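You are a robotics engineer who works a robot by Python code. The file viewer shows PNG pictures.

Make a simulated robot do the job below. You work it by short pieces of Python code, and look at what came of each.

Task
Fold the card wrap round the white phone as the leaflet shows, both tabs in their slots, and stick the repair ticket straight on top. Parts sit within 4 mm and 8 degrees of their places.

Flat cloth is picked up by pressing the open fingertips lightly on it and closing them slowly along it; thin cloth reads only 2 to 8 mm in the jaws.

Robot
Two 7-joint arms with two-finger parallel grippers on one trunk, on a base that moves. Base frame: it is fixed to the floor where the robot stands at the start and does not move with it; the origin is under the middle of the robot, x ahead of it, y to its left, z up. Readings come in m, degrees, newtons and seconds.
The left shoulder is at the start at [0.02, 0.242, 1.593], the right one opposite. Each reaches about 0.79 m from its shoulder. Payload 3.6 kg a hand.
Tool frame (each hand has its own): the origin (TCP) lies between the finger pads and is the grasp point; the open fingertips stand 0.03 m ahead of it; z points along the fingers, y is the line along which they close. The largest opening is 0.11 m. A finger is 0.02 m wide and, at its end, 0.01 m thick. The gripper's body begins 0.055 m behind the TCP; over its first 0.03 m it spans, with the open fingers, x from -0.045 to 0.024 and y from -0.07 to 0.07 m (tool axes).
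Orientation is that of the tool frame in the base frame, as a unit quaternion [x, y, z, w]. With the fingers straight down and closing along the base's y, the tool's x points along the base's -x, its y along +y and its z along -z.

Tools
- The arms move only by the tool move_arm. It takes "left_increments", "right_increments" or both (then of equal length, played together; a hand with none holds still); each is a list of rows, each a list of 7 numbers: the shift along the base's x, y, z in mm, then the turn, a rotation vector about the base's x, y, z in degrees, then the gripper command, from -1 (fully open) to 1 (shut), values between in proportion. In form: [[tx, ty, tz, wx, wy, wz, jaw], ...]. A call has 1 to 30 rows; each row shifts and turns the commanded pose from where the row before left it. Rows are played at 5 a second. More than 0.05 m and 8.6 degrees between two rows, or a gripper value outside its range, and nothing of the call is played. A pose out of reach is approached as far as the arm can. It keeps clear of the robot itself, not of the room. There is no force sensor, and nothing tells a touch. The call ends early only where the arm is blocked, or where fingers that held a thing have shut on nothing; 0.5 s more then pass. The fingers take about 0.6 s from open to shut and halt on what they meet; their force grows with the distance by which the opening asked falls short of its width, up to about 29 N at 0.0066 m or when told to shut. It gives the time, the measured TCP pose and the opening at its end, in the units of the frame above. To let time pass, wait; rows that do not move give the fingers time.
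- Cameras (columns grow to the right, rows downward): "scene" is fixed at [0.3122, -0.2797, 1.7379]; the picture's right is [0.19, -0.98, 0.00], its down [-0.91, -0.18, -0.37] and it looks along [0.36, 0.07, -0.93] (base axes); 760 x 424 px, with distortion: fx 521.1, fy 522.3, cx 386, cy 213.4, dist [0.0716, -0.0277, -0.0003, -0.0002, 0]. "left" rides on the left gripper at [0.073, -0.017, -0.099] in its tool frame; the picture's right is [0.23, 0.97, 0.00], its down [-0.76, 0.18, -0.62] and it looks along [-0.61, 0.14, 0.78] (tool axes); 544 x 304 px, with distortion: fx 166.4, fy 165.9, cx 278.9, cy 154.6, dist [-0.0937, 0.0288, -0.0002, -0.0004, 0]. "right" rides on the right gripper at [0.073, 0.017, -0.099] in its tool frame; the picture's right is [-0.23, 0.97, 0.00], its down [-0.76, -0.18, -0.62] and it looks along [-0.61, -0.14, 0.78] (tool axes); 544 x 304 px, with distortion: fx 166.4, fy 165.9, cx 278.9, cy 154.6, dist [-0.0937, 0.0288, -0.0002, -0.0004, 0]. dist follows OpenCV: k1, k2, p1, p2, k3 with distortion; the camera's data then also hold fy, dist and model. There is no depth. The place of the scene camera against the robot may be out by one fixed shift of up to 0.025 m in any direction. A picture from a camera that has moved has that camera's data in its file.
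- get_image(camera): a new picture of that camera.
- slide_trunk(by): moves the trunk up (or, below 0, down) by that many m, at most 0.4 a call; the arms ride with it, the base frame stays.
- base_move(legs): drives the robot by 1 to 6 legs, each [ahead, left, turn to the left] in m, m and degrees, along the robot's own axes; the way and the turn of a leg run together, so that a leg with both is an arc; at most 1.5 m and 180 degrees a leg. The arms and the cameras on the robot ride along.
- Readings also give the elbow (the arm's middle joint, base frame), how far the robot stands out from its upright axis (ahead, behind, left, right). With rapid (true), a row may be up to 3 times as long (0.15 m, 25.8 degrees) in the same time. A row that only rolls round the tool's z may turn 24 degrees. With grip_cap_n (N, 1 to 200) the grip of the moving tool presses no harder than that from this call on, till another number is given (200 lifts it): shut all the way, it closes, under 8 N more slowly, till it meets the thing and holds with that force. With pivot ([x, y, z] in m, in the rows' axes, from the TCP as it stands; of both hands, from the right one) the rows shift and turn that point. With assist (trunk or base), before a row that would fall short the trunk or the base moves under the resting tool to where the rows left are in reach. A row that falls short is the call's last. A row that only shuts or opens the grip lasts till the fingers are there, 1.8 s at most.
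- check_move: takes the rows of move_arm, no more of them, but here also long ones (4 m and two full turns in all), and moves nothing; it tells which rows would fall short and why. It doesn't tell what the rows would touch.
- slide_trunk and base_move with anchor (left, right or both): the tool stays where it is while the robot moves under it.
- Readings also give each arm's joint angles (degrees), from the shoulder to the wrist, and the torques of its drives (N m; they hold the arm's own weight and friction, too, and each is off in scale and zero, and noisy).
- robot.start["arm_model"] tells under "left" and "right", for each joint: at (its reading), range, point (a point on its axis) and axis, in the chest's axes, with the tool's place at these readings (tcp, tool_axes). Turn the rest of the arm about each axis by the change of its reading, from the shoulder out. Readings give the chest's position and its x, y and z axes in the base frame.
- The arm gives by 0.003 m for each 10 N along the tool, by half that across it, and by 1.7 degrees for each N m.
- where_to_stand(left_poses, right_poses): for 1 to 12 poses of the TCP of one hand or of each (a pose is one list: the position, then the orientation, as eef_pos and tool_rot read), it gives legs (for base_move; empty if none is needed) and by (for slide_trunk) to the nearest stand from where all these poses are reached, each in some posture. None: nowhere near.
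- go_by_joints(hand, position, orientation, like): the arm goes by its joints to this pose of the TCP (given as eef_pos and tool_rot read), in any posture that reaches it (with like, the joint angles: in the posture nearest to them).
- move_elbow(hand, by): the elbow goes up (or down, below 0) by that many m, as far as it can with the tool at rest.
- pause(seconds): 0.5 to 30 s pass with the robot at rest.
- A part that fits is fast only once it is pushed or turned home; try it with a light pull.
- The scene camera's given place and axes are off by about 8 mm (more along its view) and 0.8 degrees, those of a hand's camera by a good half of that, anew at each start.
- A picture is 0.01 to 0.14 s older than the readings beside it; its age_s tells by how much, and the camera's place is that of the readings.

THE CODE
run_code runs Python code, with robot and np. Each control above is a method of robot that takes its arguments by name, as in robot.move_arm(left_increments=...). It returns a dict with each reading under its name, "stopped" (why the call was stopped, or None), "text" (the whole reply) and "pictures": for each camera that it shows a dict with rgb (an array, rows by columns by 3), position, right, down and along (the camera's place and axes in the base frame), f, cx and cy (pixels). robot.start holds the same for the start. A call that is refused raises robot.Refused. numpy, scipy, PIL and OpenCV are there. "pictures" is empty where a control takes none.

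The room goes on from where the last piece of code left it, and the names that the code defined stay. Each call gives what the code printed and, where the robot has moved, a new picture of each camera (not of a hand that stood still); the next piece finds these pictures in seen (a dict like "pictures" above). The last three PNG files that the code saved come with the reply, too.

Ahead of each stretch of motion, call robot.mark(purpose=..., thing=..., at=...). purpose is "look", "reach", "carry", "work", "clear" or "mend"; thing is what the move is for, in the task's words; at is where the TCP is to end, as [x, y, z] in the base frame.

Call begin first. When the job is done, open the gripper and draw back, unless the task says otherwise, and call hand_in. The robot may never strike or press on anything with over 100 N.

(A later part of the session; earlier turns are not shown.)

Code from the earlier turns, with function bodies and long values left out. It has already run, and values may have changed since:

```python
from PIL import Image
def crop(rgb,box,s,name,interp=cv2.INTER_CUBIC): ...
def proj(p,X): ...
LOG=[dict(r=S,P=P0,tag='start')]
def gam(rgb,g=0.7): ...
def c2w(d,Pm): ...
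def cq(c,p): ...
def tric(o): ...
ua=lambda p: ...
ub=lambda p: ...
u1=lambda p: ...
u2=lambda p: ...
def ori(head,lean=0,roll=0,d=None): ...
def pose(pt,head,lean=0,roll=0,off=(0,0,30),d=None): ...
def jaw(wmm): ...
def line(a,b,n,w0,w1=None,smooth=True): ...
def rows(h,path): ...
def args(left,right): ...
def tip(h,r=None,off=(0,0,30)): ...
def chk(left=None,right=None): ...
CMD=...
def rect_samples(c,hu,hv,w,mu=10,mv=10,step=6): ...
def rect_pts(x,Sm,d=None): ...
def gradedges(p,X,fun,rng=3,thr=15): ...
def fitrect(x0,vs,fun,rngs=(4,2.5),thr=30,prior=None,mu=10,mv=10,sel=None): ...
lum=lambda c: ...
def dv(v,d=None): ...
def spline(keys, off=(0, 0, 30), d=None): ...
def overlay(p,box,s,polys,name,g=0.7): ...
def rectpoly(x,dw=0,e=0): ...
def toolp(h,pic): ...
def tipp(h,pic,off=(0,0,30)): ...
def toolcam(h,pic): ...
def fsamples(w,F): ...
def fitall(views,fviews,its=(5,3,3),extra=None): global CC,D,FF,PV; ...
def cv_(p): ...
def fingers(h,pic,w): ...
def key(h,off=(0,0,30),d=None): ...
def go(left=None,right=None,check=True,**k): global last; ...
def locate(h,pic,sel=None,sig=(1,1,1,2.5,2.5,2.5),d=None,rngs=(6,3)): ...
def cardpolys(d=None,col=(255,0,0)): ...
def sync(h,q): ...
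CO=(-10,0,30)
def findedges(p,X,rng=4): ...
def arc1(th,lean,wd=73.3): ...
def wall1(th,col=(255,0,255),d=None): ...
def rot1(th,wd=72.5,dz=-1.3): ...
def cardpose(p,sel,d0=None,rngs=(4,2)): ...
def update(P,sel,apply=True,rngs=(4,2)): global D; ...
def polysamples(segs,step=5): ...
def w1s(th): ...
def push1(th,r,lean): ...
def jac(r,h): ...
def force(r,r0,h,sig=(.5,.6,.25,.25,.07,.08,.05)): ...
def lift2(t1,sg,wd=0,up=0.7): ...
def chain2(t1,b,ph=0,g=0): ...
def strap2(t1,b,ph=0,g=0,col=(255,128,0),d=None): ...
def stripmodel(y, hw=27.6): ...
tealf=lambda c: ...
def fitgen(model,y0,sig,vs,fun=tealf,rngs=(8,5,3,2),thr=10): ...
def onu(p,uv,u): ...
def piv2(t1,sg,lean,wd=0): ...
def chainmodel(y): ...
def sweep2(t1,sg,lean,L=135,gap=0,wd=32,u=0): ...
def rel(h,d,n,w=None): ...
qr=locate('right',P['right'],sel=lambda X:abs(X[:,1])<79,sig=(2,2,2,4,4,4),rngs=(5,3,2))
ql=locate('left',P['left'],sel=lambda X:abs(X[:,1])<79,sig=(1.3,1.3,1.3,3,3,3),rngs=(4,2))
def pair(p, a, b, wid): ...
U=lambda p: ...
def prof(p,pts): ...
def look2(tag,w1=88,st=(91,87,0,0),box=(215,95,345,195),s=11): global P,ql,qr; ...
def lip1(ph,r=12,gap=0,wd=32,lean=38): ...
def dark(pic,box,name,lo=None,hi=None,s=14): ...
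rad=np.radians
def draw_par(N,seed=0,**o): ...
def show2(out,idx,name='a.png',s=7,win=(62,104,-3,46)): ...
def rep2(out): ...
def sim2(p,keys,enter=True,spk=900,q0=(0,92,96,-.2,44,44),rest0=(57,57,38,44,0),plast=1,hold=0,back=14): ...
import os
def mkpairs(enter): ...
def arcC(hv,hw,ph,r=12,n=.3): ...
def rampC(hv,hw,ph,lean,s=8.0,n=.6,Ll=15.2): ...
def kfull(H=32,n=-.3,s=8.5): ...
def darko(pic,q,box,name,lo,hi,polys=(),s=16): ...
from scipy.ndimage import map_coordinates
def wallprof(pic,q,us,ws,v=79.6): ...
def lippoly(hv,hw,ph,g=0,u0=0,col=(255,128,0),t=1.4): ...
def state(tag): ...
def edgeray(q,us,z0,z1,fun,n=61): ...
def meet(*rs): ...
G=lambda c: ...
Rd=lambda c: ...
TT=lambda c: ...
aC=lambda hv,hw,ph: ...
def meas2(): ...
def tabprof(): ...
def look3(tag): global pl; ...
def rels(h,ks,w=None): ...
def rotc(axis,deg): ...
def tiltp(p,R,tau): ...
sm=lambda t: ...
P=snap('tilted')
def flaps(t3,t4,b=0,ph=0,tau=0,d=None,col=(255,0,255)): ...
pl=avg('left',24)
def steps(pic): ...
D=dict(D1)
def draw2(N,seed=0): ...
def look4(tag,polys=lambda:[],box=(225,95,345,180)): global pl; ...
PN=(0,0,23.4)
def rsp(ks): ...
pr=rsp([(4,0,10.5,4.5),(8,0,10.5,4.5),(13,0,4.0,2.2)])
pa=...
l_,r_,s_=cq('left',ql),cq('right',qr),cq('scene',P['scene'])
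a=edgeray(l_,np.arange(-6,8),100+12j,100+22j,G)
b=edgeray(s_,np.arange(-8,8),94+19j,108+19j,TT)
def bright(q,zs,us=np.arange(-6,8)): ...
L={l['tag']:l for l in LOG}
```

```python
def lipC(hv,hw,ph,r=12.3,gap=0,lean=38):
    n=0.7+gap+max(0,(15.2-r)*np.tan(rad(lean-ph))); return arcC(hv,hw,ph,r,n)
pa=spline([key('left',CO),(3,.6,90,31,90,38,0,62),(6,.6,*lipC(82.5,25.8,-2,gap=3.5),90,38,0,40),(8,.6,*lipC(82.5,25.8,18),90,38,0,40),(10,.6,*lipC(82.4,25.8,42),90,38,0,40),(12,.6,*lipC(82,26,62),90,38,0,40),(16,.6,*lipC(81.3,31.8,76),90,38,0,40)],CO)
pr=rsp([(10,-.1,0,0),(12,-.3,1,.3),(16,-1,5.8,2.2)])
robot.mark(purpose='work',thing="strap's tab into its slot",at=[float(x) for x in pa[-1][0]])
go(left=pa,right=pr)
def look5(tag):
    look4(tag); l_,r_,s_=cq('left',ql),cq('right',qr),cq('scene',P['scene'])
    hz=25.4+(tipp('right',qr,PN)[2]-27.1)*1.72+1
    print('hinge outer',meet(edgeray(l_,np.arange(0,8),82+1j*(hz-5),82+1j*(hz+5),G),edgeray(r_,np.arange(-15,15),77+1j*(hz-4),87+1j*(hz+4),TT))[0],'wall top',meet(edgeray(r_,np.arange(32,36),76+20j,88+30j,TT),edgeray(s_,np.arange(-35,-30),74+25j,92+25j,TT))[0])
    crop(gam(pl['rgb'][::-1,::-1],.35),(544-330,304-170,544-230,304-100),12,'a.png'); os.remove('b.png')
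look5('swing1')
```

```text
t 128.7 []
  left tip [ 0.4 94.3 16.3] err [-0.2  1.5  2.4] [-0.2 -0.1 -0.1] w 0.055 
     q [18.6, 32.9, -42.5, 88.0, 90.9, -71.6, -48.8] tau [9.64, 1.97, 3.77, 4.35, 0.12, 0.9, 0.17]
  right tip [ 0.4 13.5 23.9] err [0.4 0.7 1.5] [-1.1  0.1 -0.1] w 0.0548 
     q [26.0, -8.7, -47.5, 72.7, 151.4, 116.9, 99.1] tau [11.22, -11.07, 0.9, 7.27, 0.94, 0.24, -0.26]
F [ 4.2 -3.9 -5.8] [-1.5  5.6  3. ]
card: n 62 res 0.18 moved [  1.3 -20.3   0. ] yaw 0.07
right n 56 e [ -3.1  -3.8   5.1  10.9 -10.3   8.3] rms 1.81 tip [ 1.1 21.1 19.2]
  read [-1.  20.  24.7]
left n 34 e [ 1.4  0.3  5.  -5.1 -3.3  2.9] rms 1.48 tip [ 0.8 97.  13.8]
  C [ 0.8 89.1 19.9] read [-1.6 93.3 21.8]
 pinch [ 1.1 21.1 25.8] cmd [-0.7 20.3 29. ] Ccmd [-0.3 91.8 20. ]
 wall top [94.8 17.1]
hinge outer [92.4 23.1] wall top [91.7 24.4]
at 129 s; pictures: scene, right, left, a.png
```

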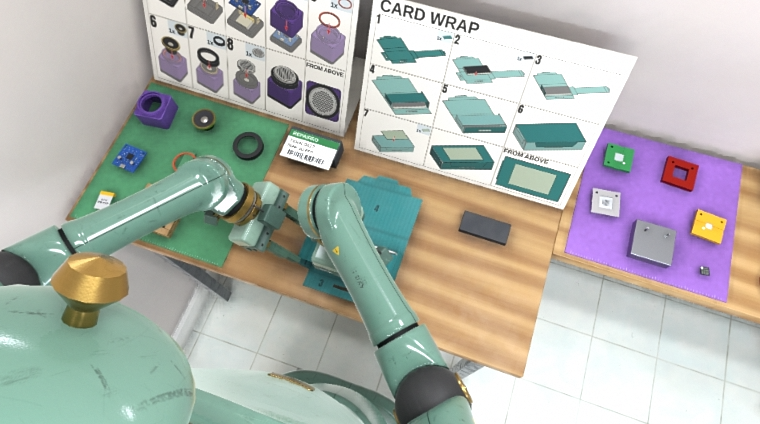

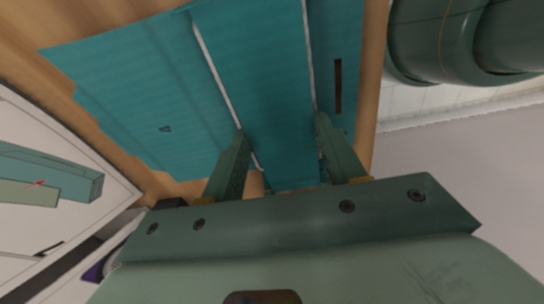

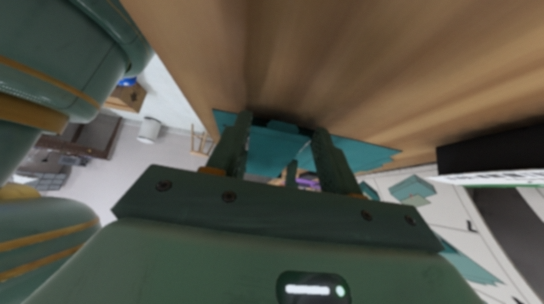

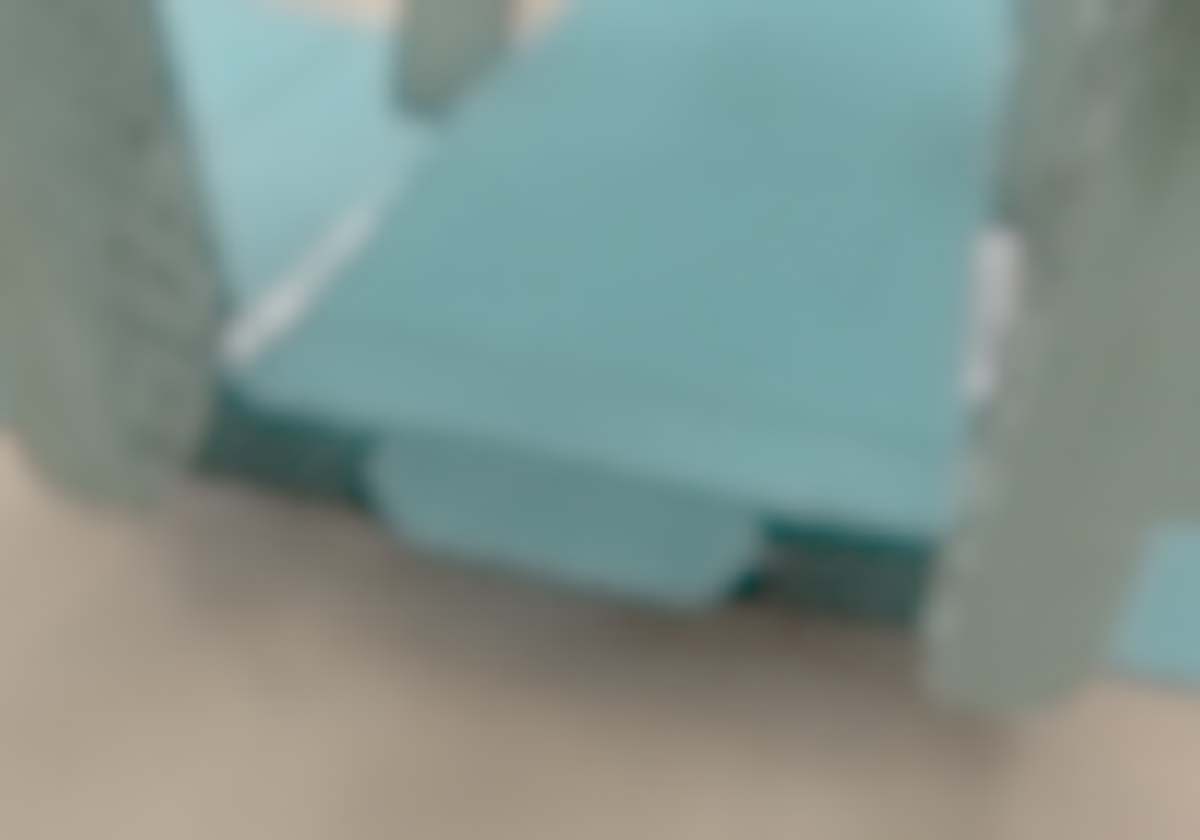

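```python
pa=rels('left',[(5,0,1.5,8),(7,0,1.5,7.5)]); pa=[(p,R,w) for (p,R,_),w in zip(pa,[40]*5+[62,62])]
pr=rsp([(5,0,-3.8,-1.5),(7,0,-3.6,-1.5)])
robot.mark(purpose='mend',thing="level the wrap and free the strap's lip",at=[float(x) for x in pa[-1][0]])
go(left=pa,right=pr)
look5('mend1')
crop(gam(P['right']['rgb'],.55),(60,0,400,210),4,'b.png')
```

```text
t 130.6 []
  left tip [ -1.  102.7  22. ] err [-0.8  1.5  0.6] [ 0.  -0.3  0.3] w 0.0617 
     q [18.6, 33.7, -42.5, 89.7, 90.4, -71.8, -47.0] tau [8.79, 3.9, 4.11, 5.51, 0.46, 0.48, 0.0]
  right tip [-2.2 21.3 22.7] err [-1.5  1.   3.9] [ 0.2 -0.1  0.2] w 0.0548 
     q [26.0, -9.2, -47.6, 72.0, 151.2, 116.7, 99.0] tau [10.21, -6.49, 1.15, 5.71, -0.1, 0.18, -0.09]
F [ 0.3 -0.2  0. ] [-0.4 -0.  -0. ]
card: n 61 res 0.14 moved [  0.5 -18.2   0. ] yaw 0.15
right n 70 e [ -2.5  -9.    3.8  42.2 -14.   -1.9] rms 1.6 tip [-0.  18.3 17.6]
  read [-0.6 17.9 22.9]
left n 44 e [  0.2   0.6   5.2 -14.1  -0.7  -1.1] rms 1.68 tip [ 0.9 95.2 19.4]
  C [ 0.9 87.2 25.4] read [ 0.1 91.5 28.2]
 pinch [-0.  18.2 24.2] cmd [ 0.1 18.1 25.4] Ccmd [ 0.6 91.2 27.5]
 wall top [93.6 19.5]
hinge outer [81.3 20.7] wall top [90.9 27.1]
at 131 s; pictures: scene, left, a.png, b.png
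```

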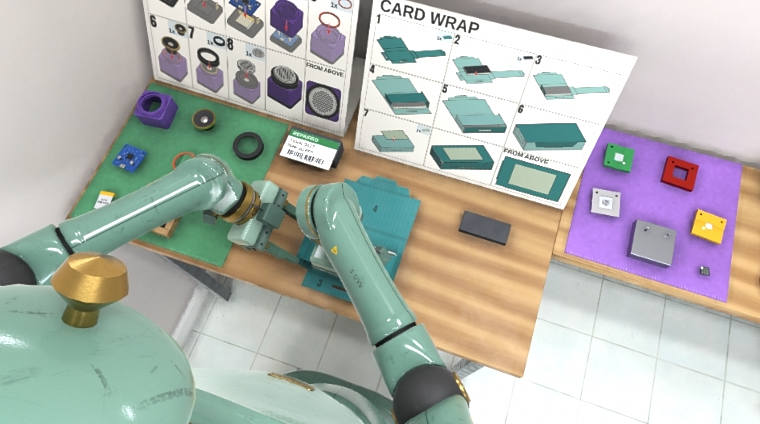

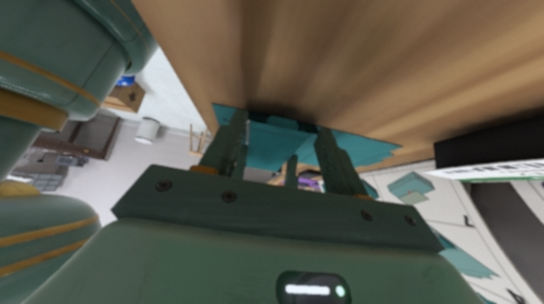

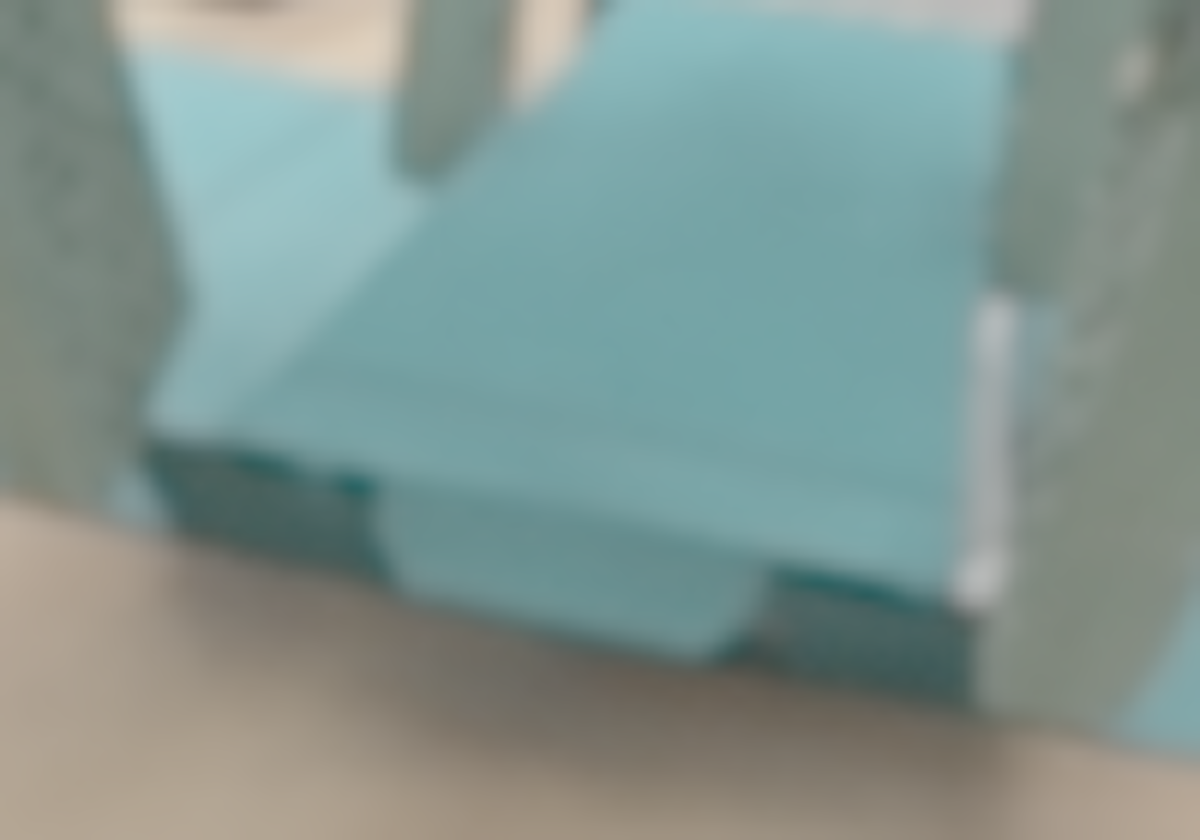

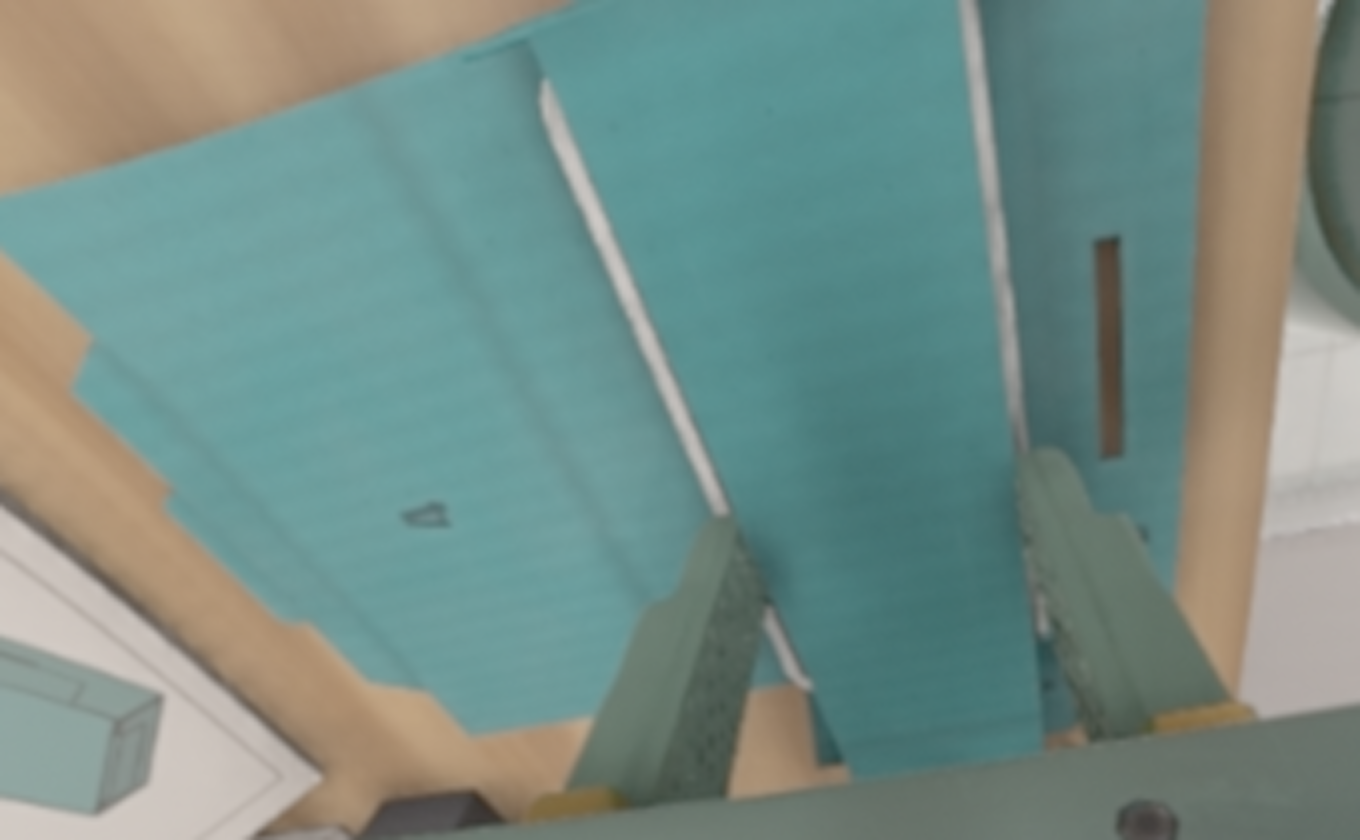

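```python
print(np.round(key('right',PN),1))
pr=rsp([(4,0,2,5.6),(9,-.5,2,5.6),(14,-2,-2.3,4.6)])
pa=spline([key('left',CO),(3,.5,99,22,90,38,0,62),(5,.5,95.5,16.8,90,38,0,62),(8,.5,85,20.5,90,38,0,62),(11,.5,78.3,21.5,90,38,0,62),(14,.5,77.8,21.5,90,38,0,62)],CO)
robot.mark(purpose='mend',thing="stand wall 1 up under the strap",at=[float(x) for x in pa[-1][0]])
go(left=pa,right=pr)
look5('mend2')
crop(gam(P['right']['rgb'],.55),(60,0,400,210),3,'b.png')
```

```text
[  0.    0.1  18.1  25.4 -90.3  -1.2   0.    0. ]
t 133.6 []
  left tip [ 1.4 87.8 18.7] err [0.8 2.2 3.2] [-0.2 -0.1  0.2] w 0.062 
     q [19.1, 31.9, -43.4, 88.4, 89.5, -71.4, -46.8] tau [6.39, 1.85, 1.66, 4.37, 0.07, 0.38, 0.05]
  right tip [-0.7 18.3 21.9] err [-0.8  1.5  5.4] [ 0.5 -0.1  0.3] w 0.0548 
     q [23.3, -8.0, -43.7, 75.1, 154.1, 113.0, 97.3] tau [8.79, -5.97, 0.74, 5.21, 0.26, 0.4, -0.08]
F [ 1.3 -5.4 -9.2] [-1.8  0.9 -2. ]
card: n 63 res 0.07 moved [  0.9 -26.1   0. ] yaw 0.19
right n 65 e [-1.4 -1.9  0.6  9.3 -7.6  1.1] rms 0.62 tip [-0.2 25.8 18.9]
  read [-0.5 25.7 19.8]
left n 44 e [ 0.5  1.3  2.5 -5.3 -0.1 -0.4] rms 0.54 tip [ 0.3 93.2 17.4]
  C [ 0.4 85.4 23.5] read [-0.6 87.7 23.7]
 pinch [-0.1 25.3 25.4] cmd [-0.2 24.  23.1] Ccmd [ 0.2 85.7 21.5]
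 wall top [87.5 23.6]
hinge outer [87.3 25.4] wall top [87.3 24.2]
at 134 s; pictures: scene, right, left, a.png, b.png
```

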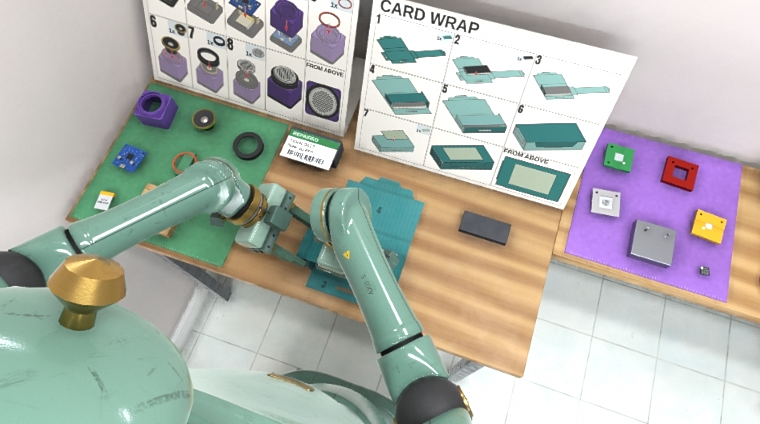

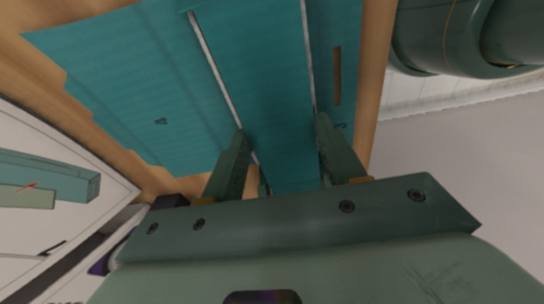

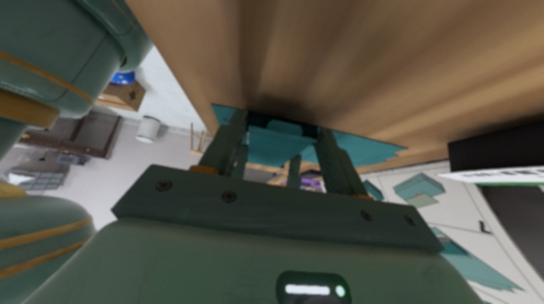

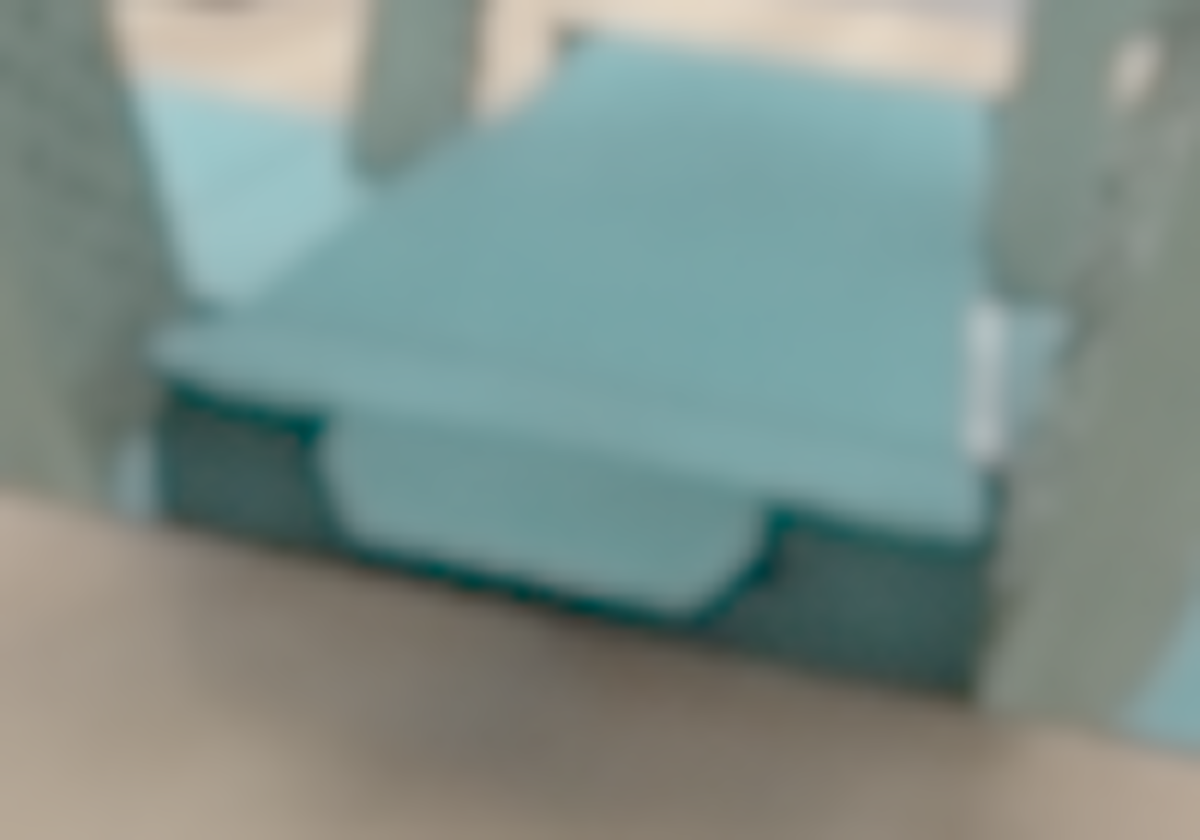

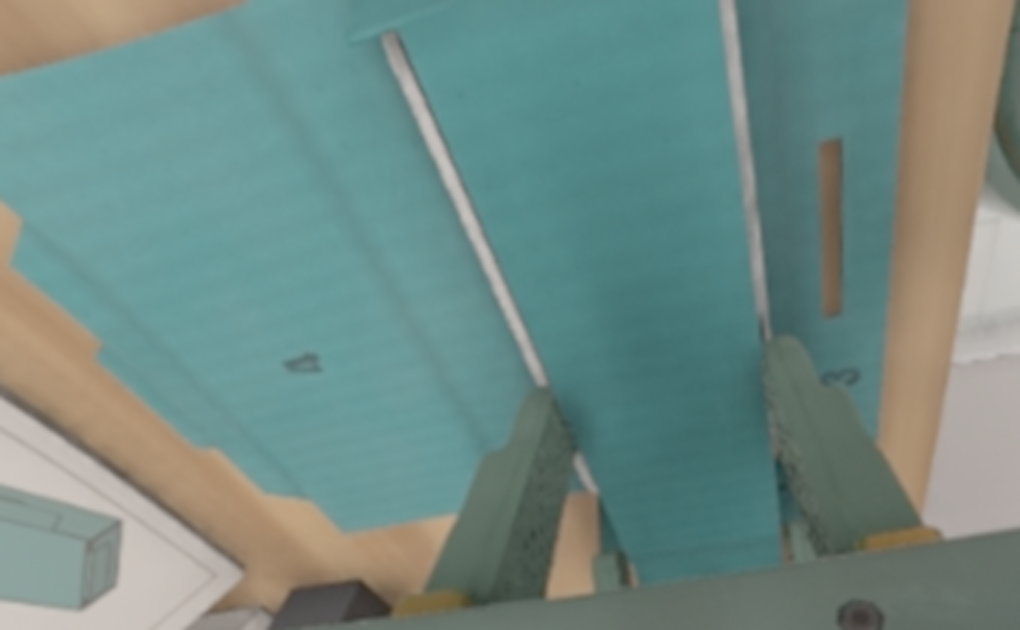

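```python
pa=spline([key('left',CO),(2,.2,88,25,90,38,0,70),(3,.2,88.5,25,90,38.5,0,86),(4,.2,88,23.5,90,39,0,86),(9,.2,77,14.3,90,43,0,86)],CO)
robot.mark(purpose='mend',thing="wall 1 of the card wrap",at=[float(x) for x in pa[-1][0]])
go(left=pa)
look5('mend3')
crop(gam(P['right']['rgb'],.55),(180,100,360,210),6,'b.png')
```

```text
t 135.8 []
  left tip [-0.7 86.3  8.6] err [-1.1  1.9  1.1] [ 0.  -0.3  0.3] w 0.0854 
     q [17.6, 29.7, -41.8, 83.9, 93.5, -68.5, -55.1] tau [9.44, 2.81, 3.39, 5.41, 0.52, 0.35, 0.05]
F [-0.2 -1.2 -0.9] [ 0.4 -1.2 -1.6]
card: n 61 res 0.06 moved [  0.4 -26.9   0. ] yaw 0.18
right n 65 e [-1.8 -3.5  2.3  8.8 -6.1  0.2] rms 0.63 tip [-0.  26.5 18.6]
  read [-0.8 26.7 22. ]
left n 40 e [ 0.7 -0.5  1.8 -7.8 -1.3 -1.3] rms 0.7 tip [ 0.3 83.3  7. ]
  C [ 0.3 76.  13.7] read [-0.6 77.2 15.8]
 pinch [ 0.  26.1 25.2] cmd [ 0.2 24.8 23.1] Ccmd [ 0.7 77.8 14.3]
 wall top [88.3 22.8]
hinge outer [91.1 22.8] wall top [88.2 23.1]
at 136 s; pictures: scene, left, a.png, b.png
```

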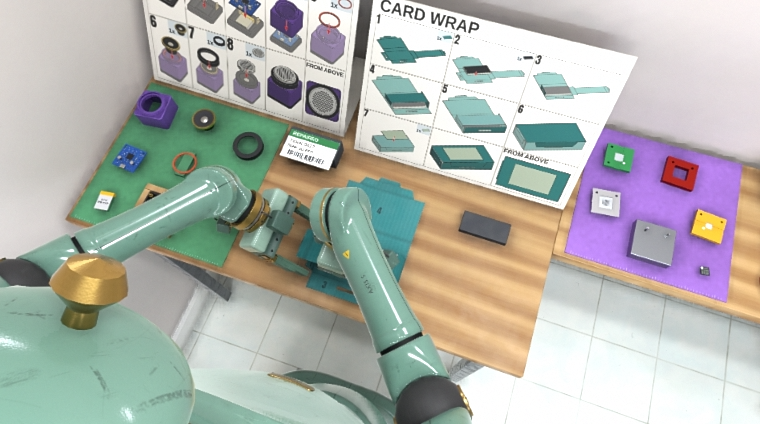

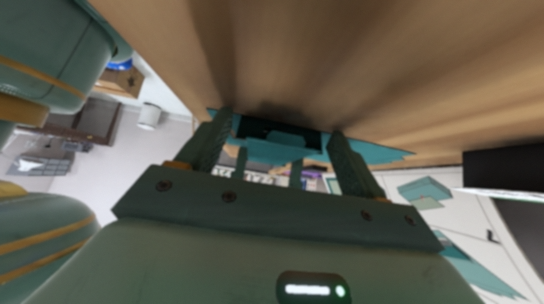

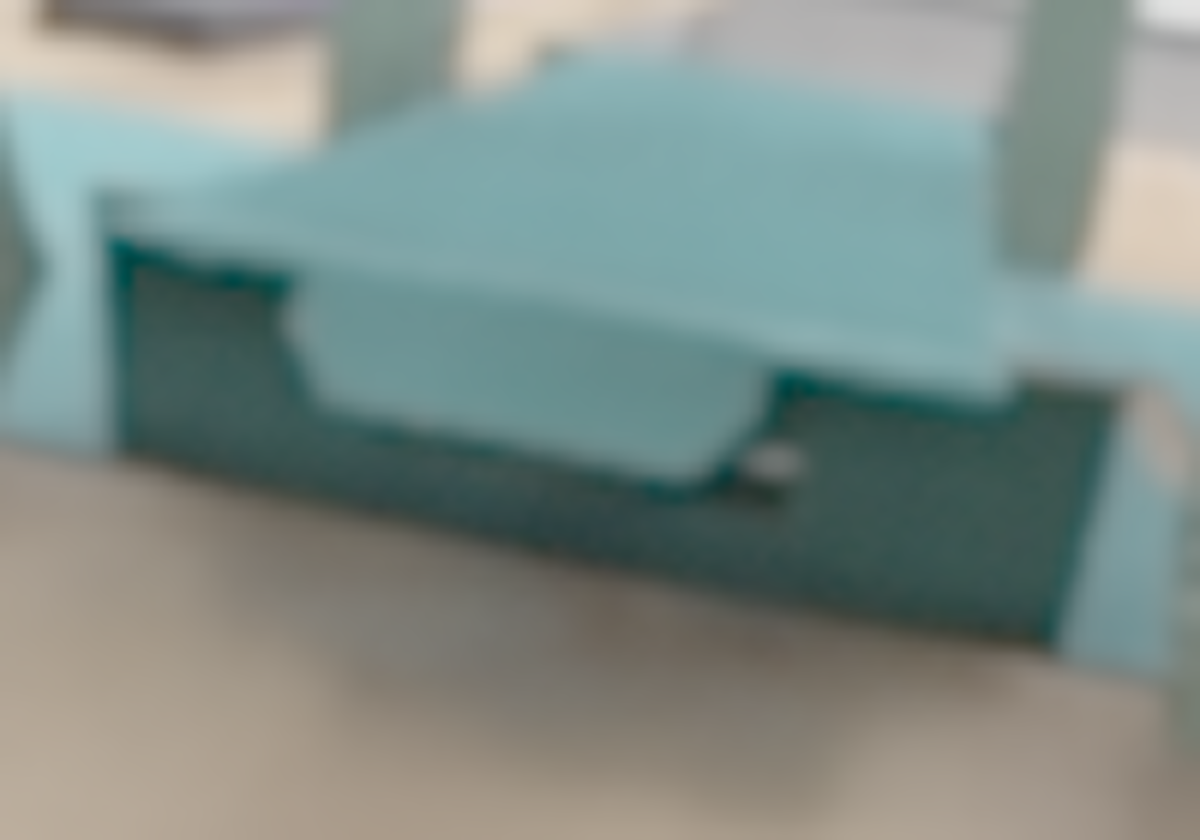

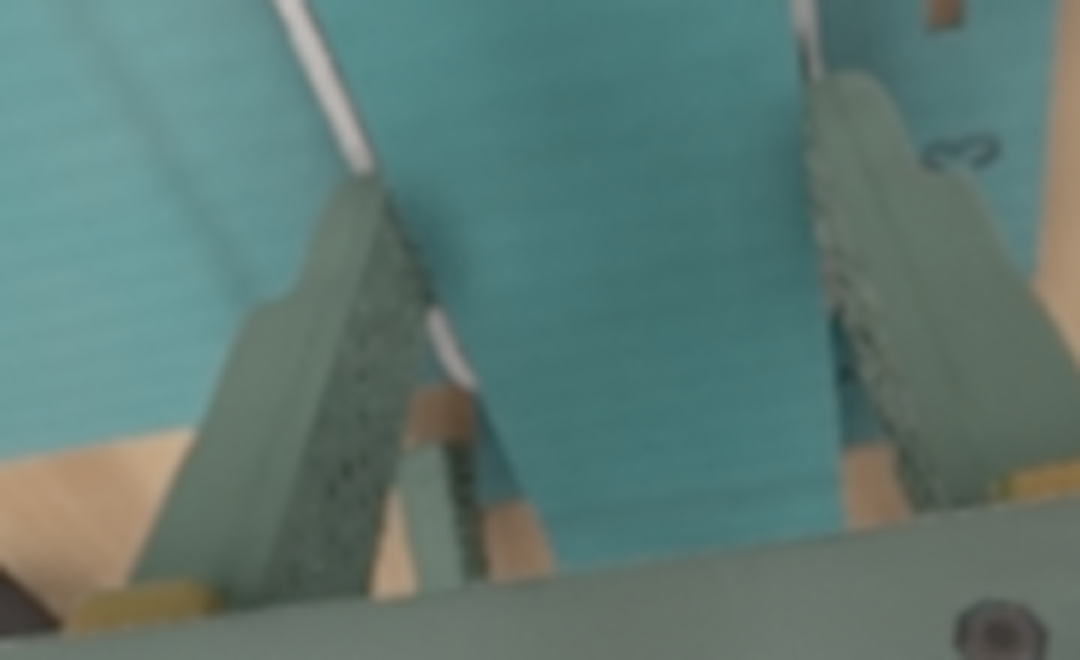

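```python
H1=c2w(D,[0,78.2+.9,-.7+.4]); Lg=CMD['left']
def lrot(s):
    T=rotc([1,0,0],23*s); return (H1+dv([0,11.3*s,0])+T@(Lg[0]-H1),T@Lg[1],0)
pa=[lrot(0)]*3+[lrot(sm(i/8)) for i in range(1,9)]+[lrot(1)]*3
pr=rsp([(3,0,.4,0),(8,0,2.8,0),(11,0,2.8,0),(14,0,0,0)])
robot.mark(purpose='mend',thing="stand wall 1 up under the strap",at=[float(x) for x in pa[-1][0]])
go(left=pa,right=pr)
look5('mend4')
crop(gam(P['right']['rgb'],.55),(60,0,400,210),4,'b.png')
```

```text
t 139.1 []
  left tip [-0.6 93.4 10.1] err [-1.5  0.7  0.8] [-0.4 -0.4  0.1] w 0.0748 
     q [24.2, 28.3, -50.9, 92.8, 73.0, -84.4, -23.3] tau [9.27, 1.25, 3.89, 4.87, 0.22, 0.41, 0.08]
  right tip [-0.5 26.6 22.4] err [-0.6  1.5  5.9] [-0.1  0.1  0.1] w 0.0548 
     q [23.6, -8.2, -43.9, 75.2, 153.4, 114.1, 97.3] tau [7.6, -5.61, 0.53, 3.36, 0.16, 0.35, -0.08]
F [ 1.6 -1.1 -2.7] [-1.3  1.2 -7.7]
card: n 65 res 0.04 moved [  0.8 -16.2   0. ] yaw 0.02
right n 69 e [-1.8 -2.2  0.9  0.8 -4.9 -1. ] rms 0.69 tip [-0.1 16.2 20.9]
  read [-0.9 17.4 23. ]
left n 32 e [ 1.4 -0.4  1.5 -2.3 -0.5  0.7] rms 0.48 tip [-0.1 81.4  8.9]
  C [-0.1 72.  12.4] read [-1.6 72.6 13.9]
 pinch [-0.1 15.8 27.5] cmd [-0.2 14.2 23.1] Ccmd [ 0.1 72.9 12.6]
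 wall top [78.3 24.3]
hinge outer [80.7 25.6] wall top [76.8 25.1]
at 139 s; pictures: scene, left, a.png, b.png
```

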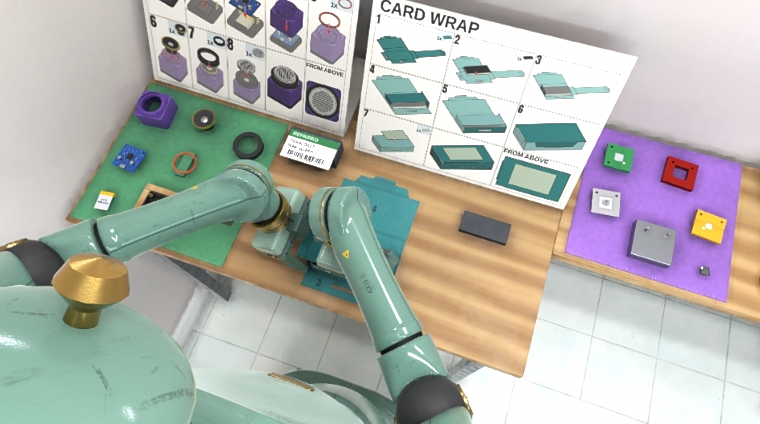

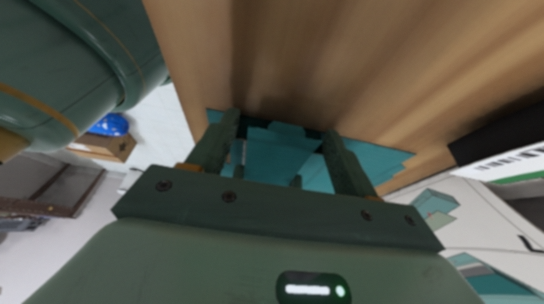

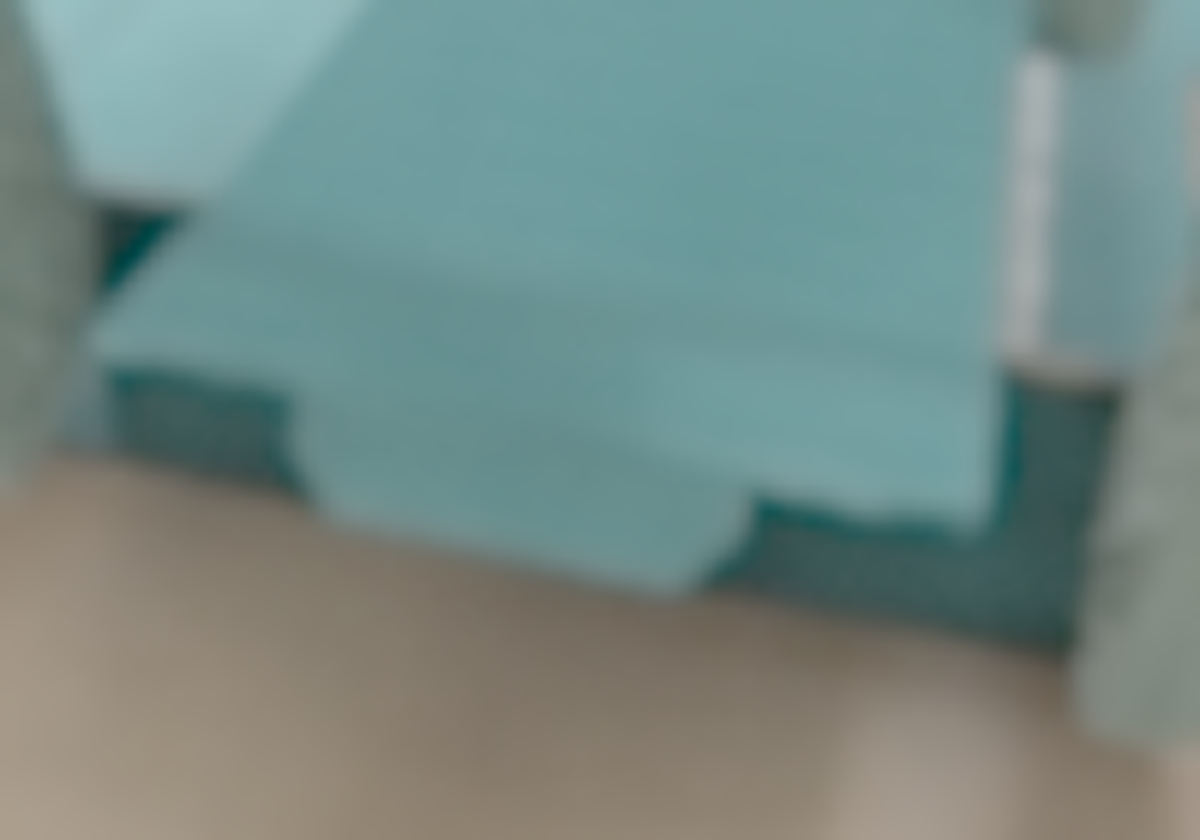

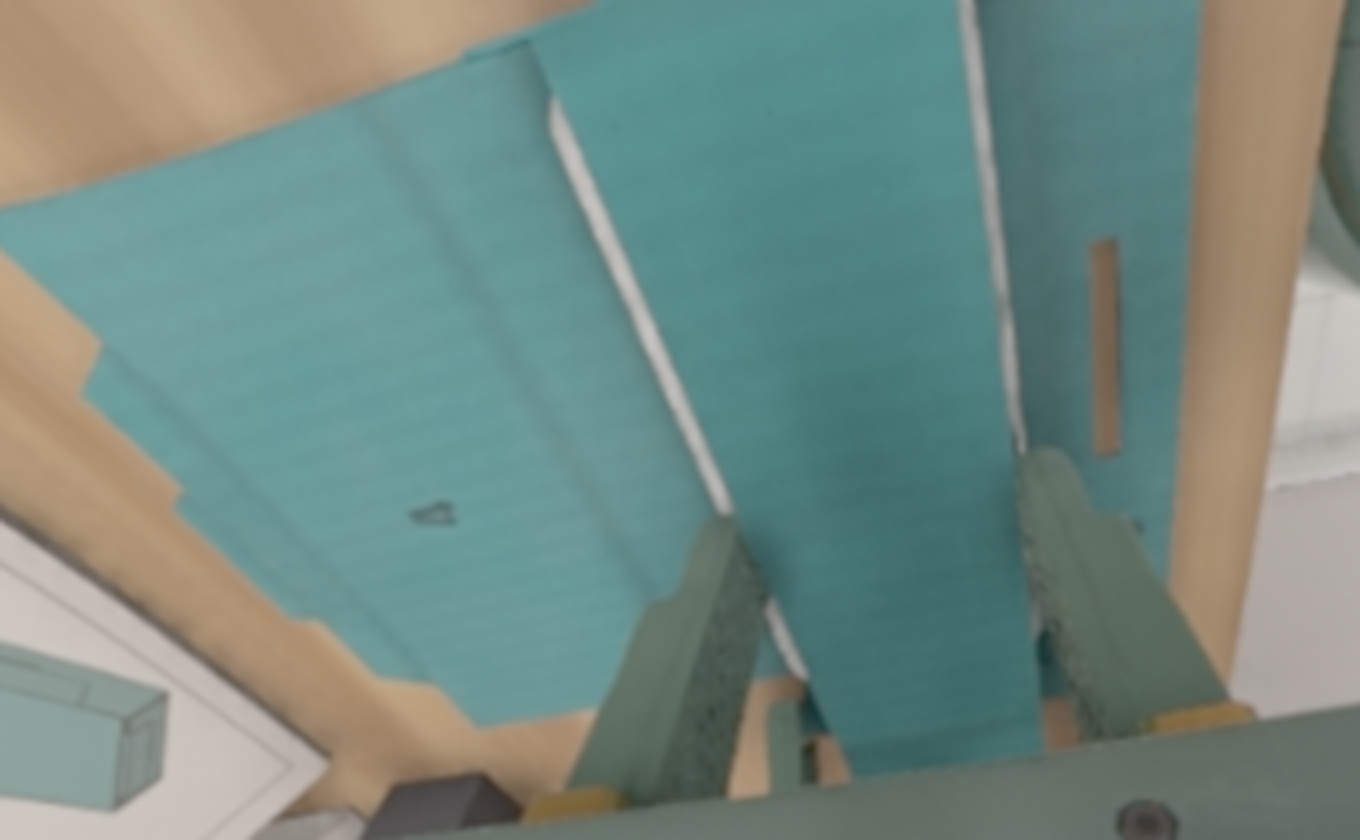

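```python
k0=key('left',CO)
pa=spline([k0,(2,.3,73.5,13,90,20,0,0),(8,.5,93.5,33,90,30,0,0),(11,.5,94.3,31,90,30,0,0)],CO)
pa=[(p,R,w) for (p,R,_),w in zip(pa,[84]*6+[72,64,62,50,40])]
robot.mark(purpose='reach',thing="lip of the strap",at=[float(x) for x in pa[-1][0]])
go(left=pa)
look5('swing0')
l_,r_,s_=cq('left',ql),cq('right',qr),cq('scene',P['scene'])
print('lip end',meet(edgeray(l_,np.arange(-19,-16),97+19j,97+30j,G),edgeray(s_,np.arange(-16,-13),91+24j,105+24j,TT)))
overlay(l_,(230,100,330,170),10,lippoly(81.5,25.4,-2,56)+fingers('left',ql,40),'b.png',.4)
```

```text
t 142.3 []
  left tip [  0.3 102.6  25.4] err [-0.3 -0.3 -0.6] [-0.2 -0.1  0.2] w 0.0402 
     q [21.2, 33.9, -45.5, 93.6, 83.6, -77.5, -35.6] tau [9.94, 2.69, 4.08, 4.98, 0.4, 0.34, -0.02]
F [ 0.5  0.  -0.4] [-1.   0.1 -6.1]
card: n 66 res 0.04 moved [  0.6 -16.1   0. ] yaw -0.02
right n 70 e [-1.7 -2.2  0.9  1.1 -4.9 -1. ] rms 0.67 tip [-0.1 16.6 20.9]
  read [-0.8 17.8 23. ]
left n 60 e [ 1.4 -0.6  1.4 -0.5 -1.8  1.1] rms 0.57 tip [  0.2 101.3  24.2]
  C [ 0.3 92.7 29.2] read [-1.5 93.4 30.5]
 pinch [-0.1 16.2 27.5] cmd [-0.1 14.1 23.1] Ccmd [ 0.6 94.2 31. ]
 wall top [78.3 24.9]
hinge outer [87.2 30.6] wall top [77.5 25.4]
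lip end (array([98.8, 26. ]), array([-0., -0.]))
at 142 s; pictures: scene, left, a.png, b.png
```

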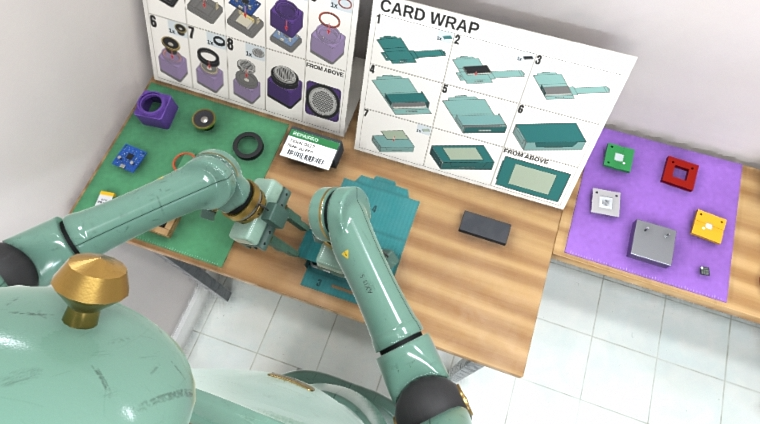

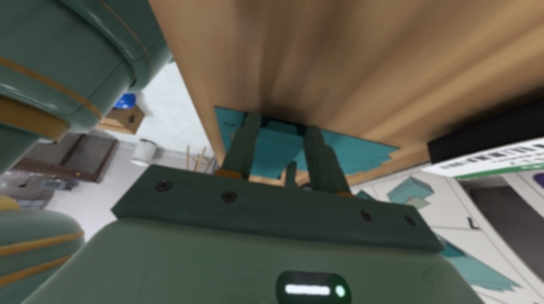

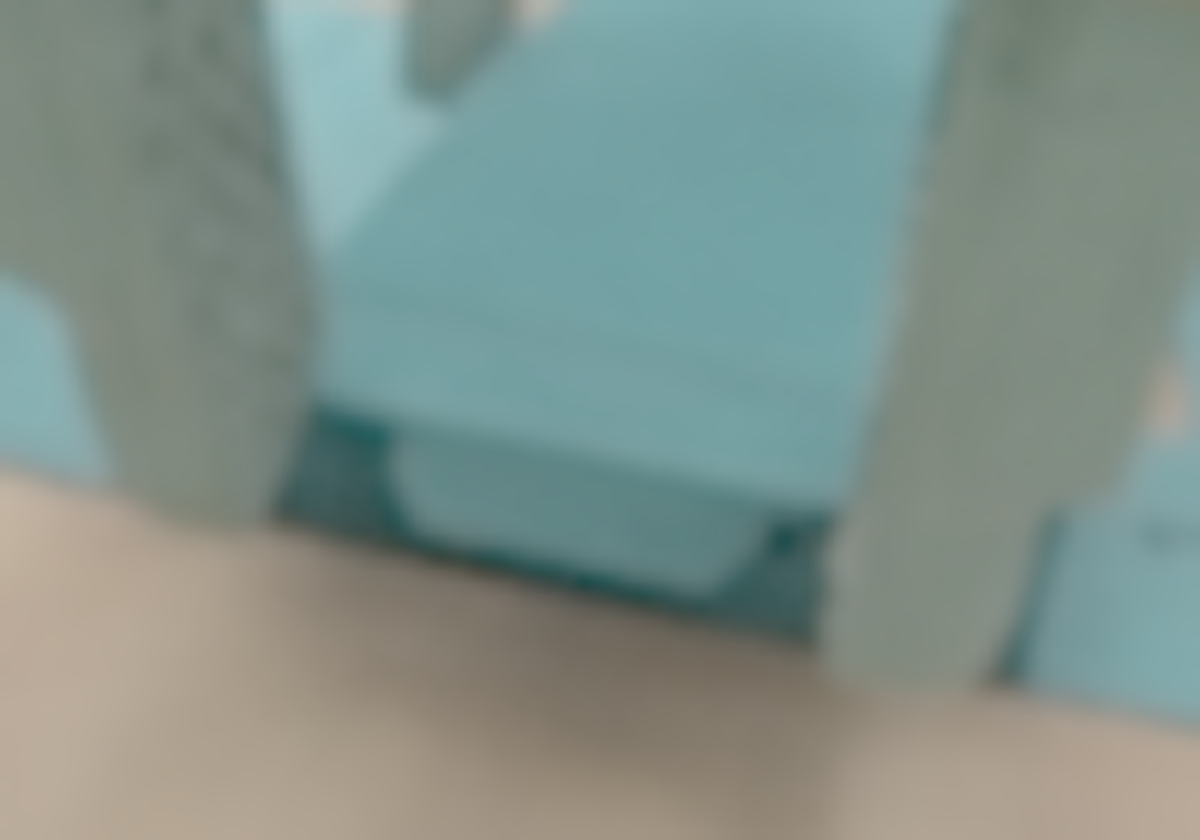

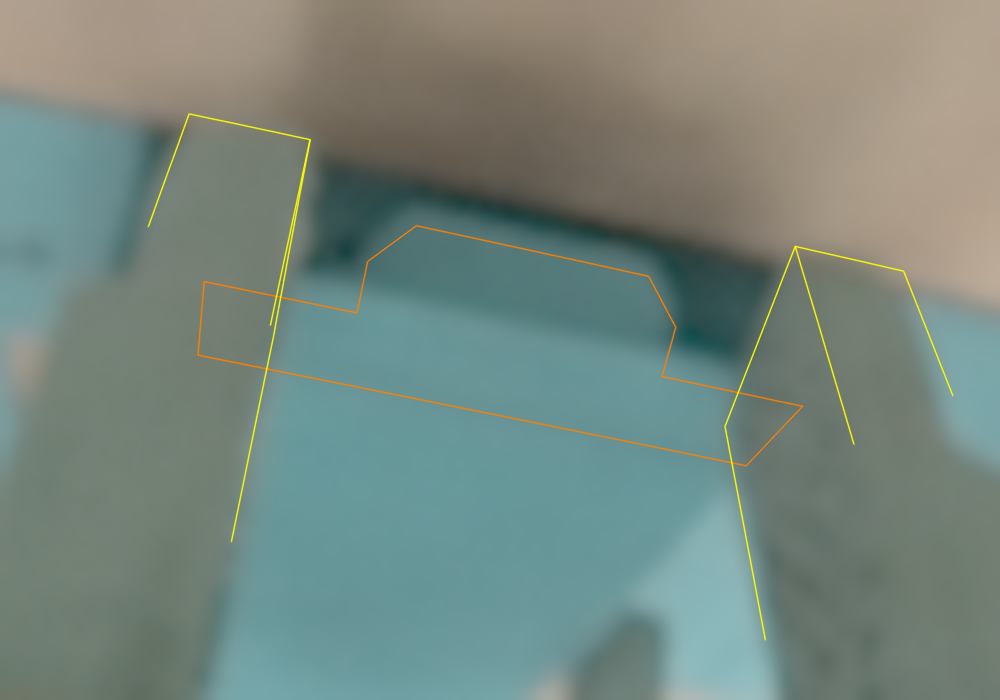

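```python
lc=lambda hv,hw,ph:lipC(hv+.4,hw+.5,ph,lean=32)
pa=spline([key('left',CO),(2,.6,*lc(82.8,25.7,18),90,31,0,40),(4,.6,*lc(82.7,25.7,40),90,33,0,40),(6,.6,*lc(82.5,25.9,58),90,35,0,40),(10,.6,*lc(82,31.5,69),90,38,0,40)],CO)
pr=rsp([(5,0,0,0),(6,0,1,.1),(10,0,5.8,1.6)])
robot.mark(purpose='work',thing="strap's tab into its slot",at=[float(x) for x in pa[-1][0]])
go(left=pa,right=pr)
look5('swing1b')
l_=cq('left',ql); zs=81.7+1j*np.arange(2,22,1.); print(zs.imag); print(bright(l_,zs)); print(bright(l_,zs,np.arange(-19,-17)))
```

```text
t 144.7 []
  left tip [ 0.4 95.9 16. ] err [-0.4  0.5  1.5] [ 0.3 -0.3  0.2] w 0.0402 
     q [18.6, 32.7, -42.6, 88.3, 90.1, -71.7, -48.2] tau [9.51, 3.22, 3.75, 5.85, 0.62, 0.5, 0.09]
  right tip [-1.3 17.  26.3] err [-1.   2.4  4. ] [-0.1  0.5  0.1] w 0.0548 
     q [23.1, -7.9, -43.1, 76.4, 154.2, 114.3, 96.6] tau [10.69, -6.73, 0.66, 6.35, 0.06, 0.17, 0.02]
F [-0.  -0.9  0.3] [-0.5  0.9  1.2]
card: n 67 res 0.05 moved [ -0.2 -16.5   0. ] yaw -0.12
right n 70 e [-2.5 -1.9  0.   3.9 -2.7 -0.6] rms 0.55 tip [ 0.4 17.1 23.7]
  read [-1.4 18.5 24.7]
left n 64 e [ 0.3 -0.4  2.4 -1.7 -0.8 -4. ] rms 0.53 tip [ 1.4 94.6 14.4]
  C [ 1.3 86.7 20.5] read [ 0.6 88.7 21.7]
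 pinch [ 0.4 16.6 30.3] cmd [ 0.7 14.5 28.9] Ccmd [ 1.3 87.9 20.8]
 wall top [84.2 24.6]
hinge outer [84.3 30.9] wall top [84.2 24.7]
[ 2.  3.  4.  5.  6.  7.  8.  9. 10. 11. 12. 13. 14. 15. 16. 17. 18. 19. 20. 21.]
[10.  7.  8.  9.  9. 10.  9.  7.  7.  9. 14. 19. 25. 31. 33. 35. 35. 35. 36. 36.]
[27. 24. 21. 21. 25. 29. 30. 29. 29. 27. 26. 27. 28. 31. 32. 32. 30. 30. 32. 34.]
at 145 s; pictures: scene, left, a.png
```

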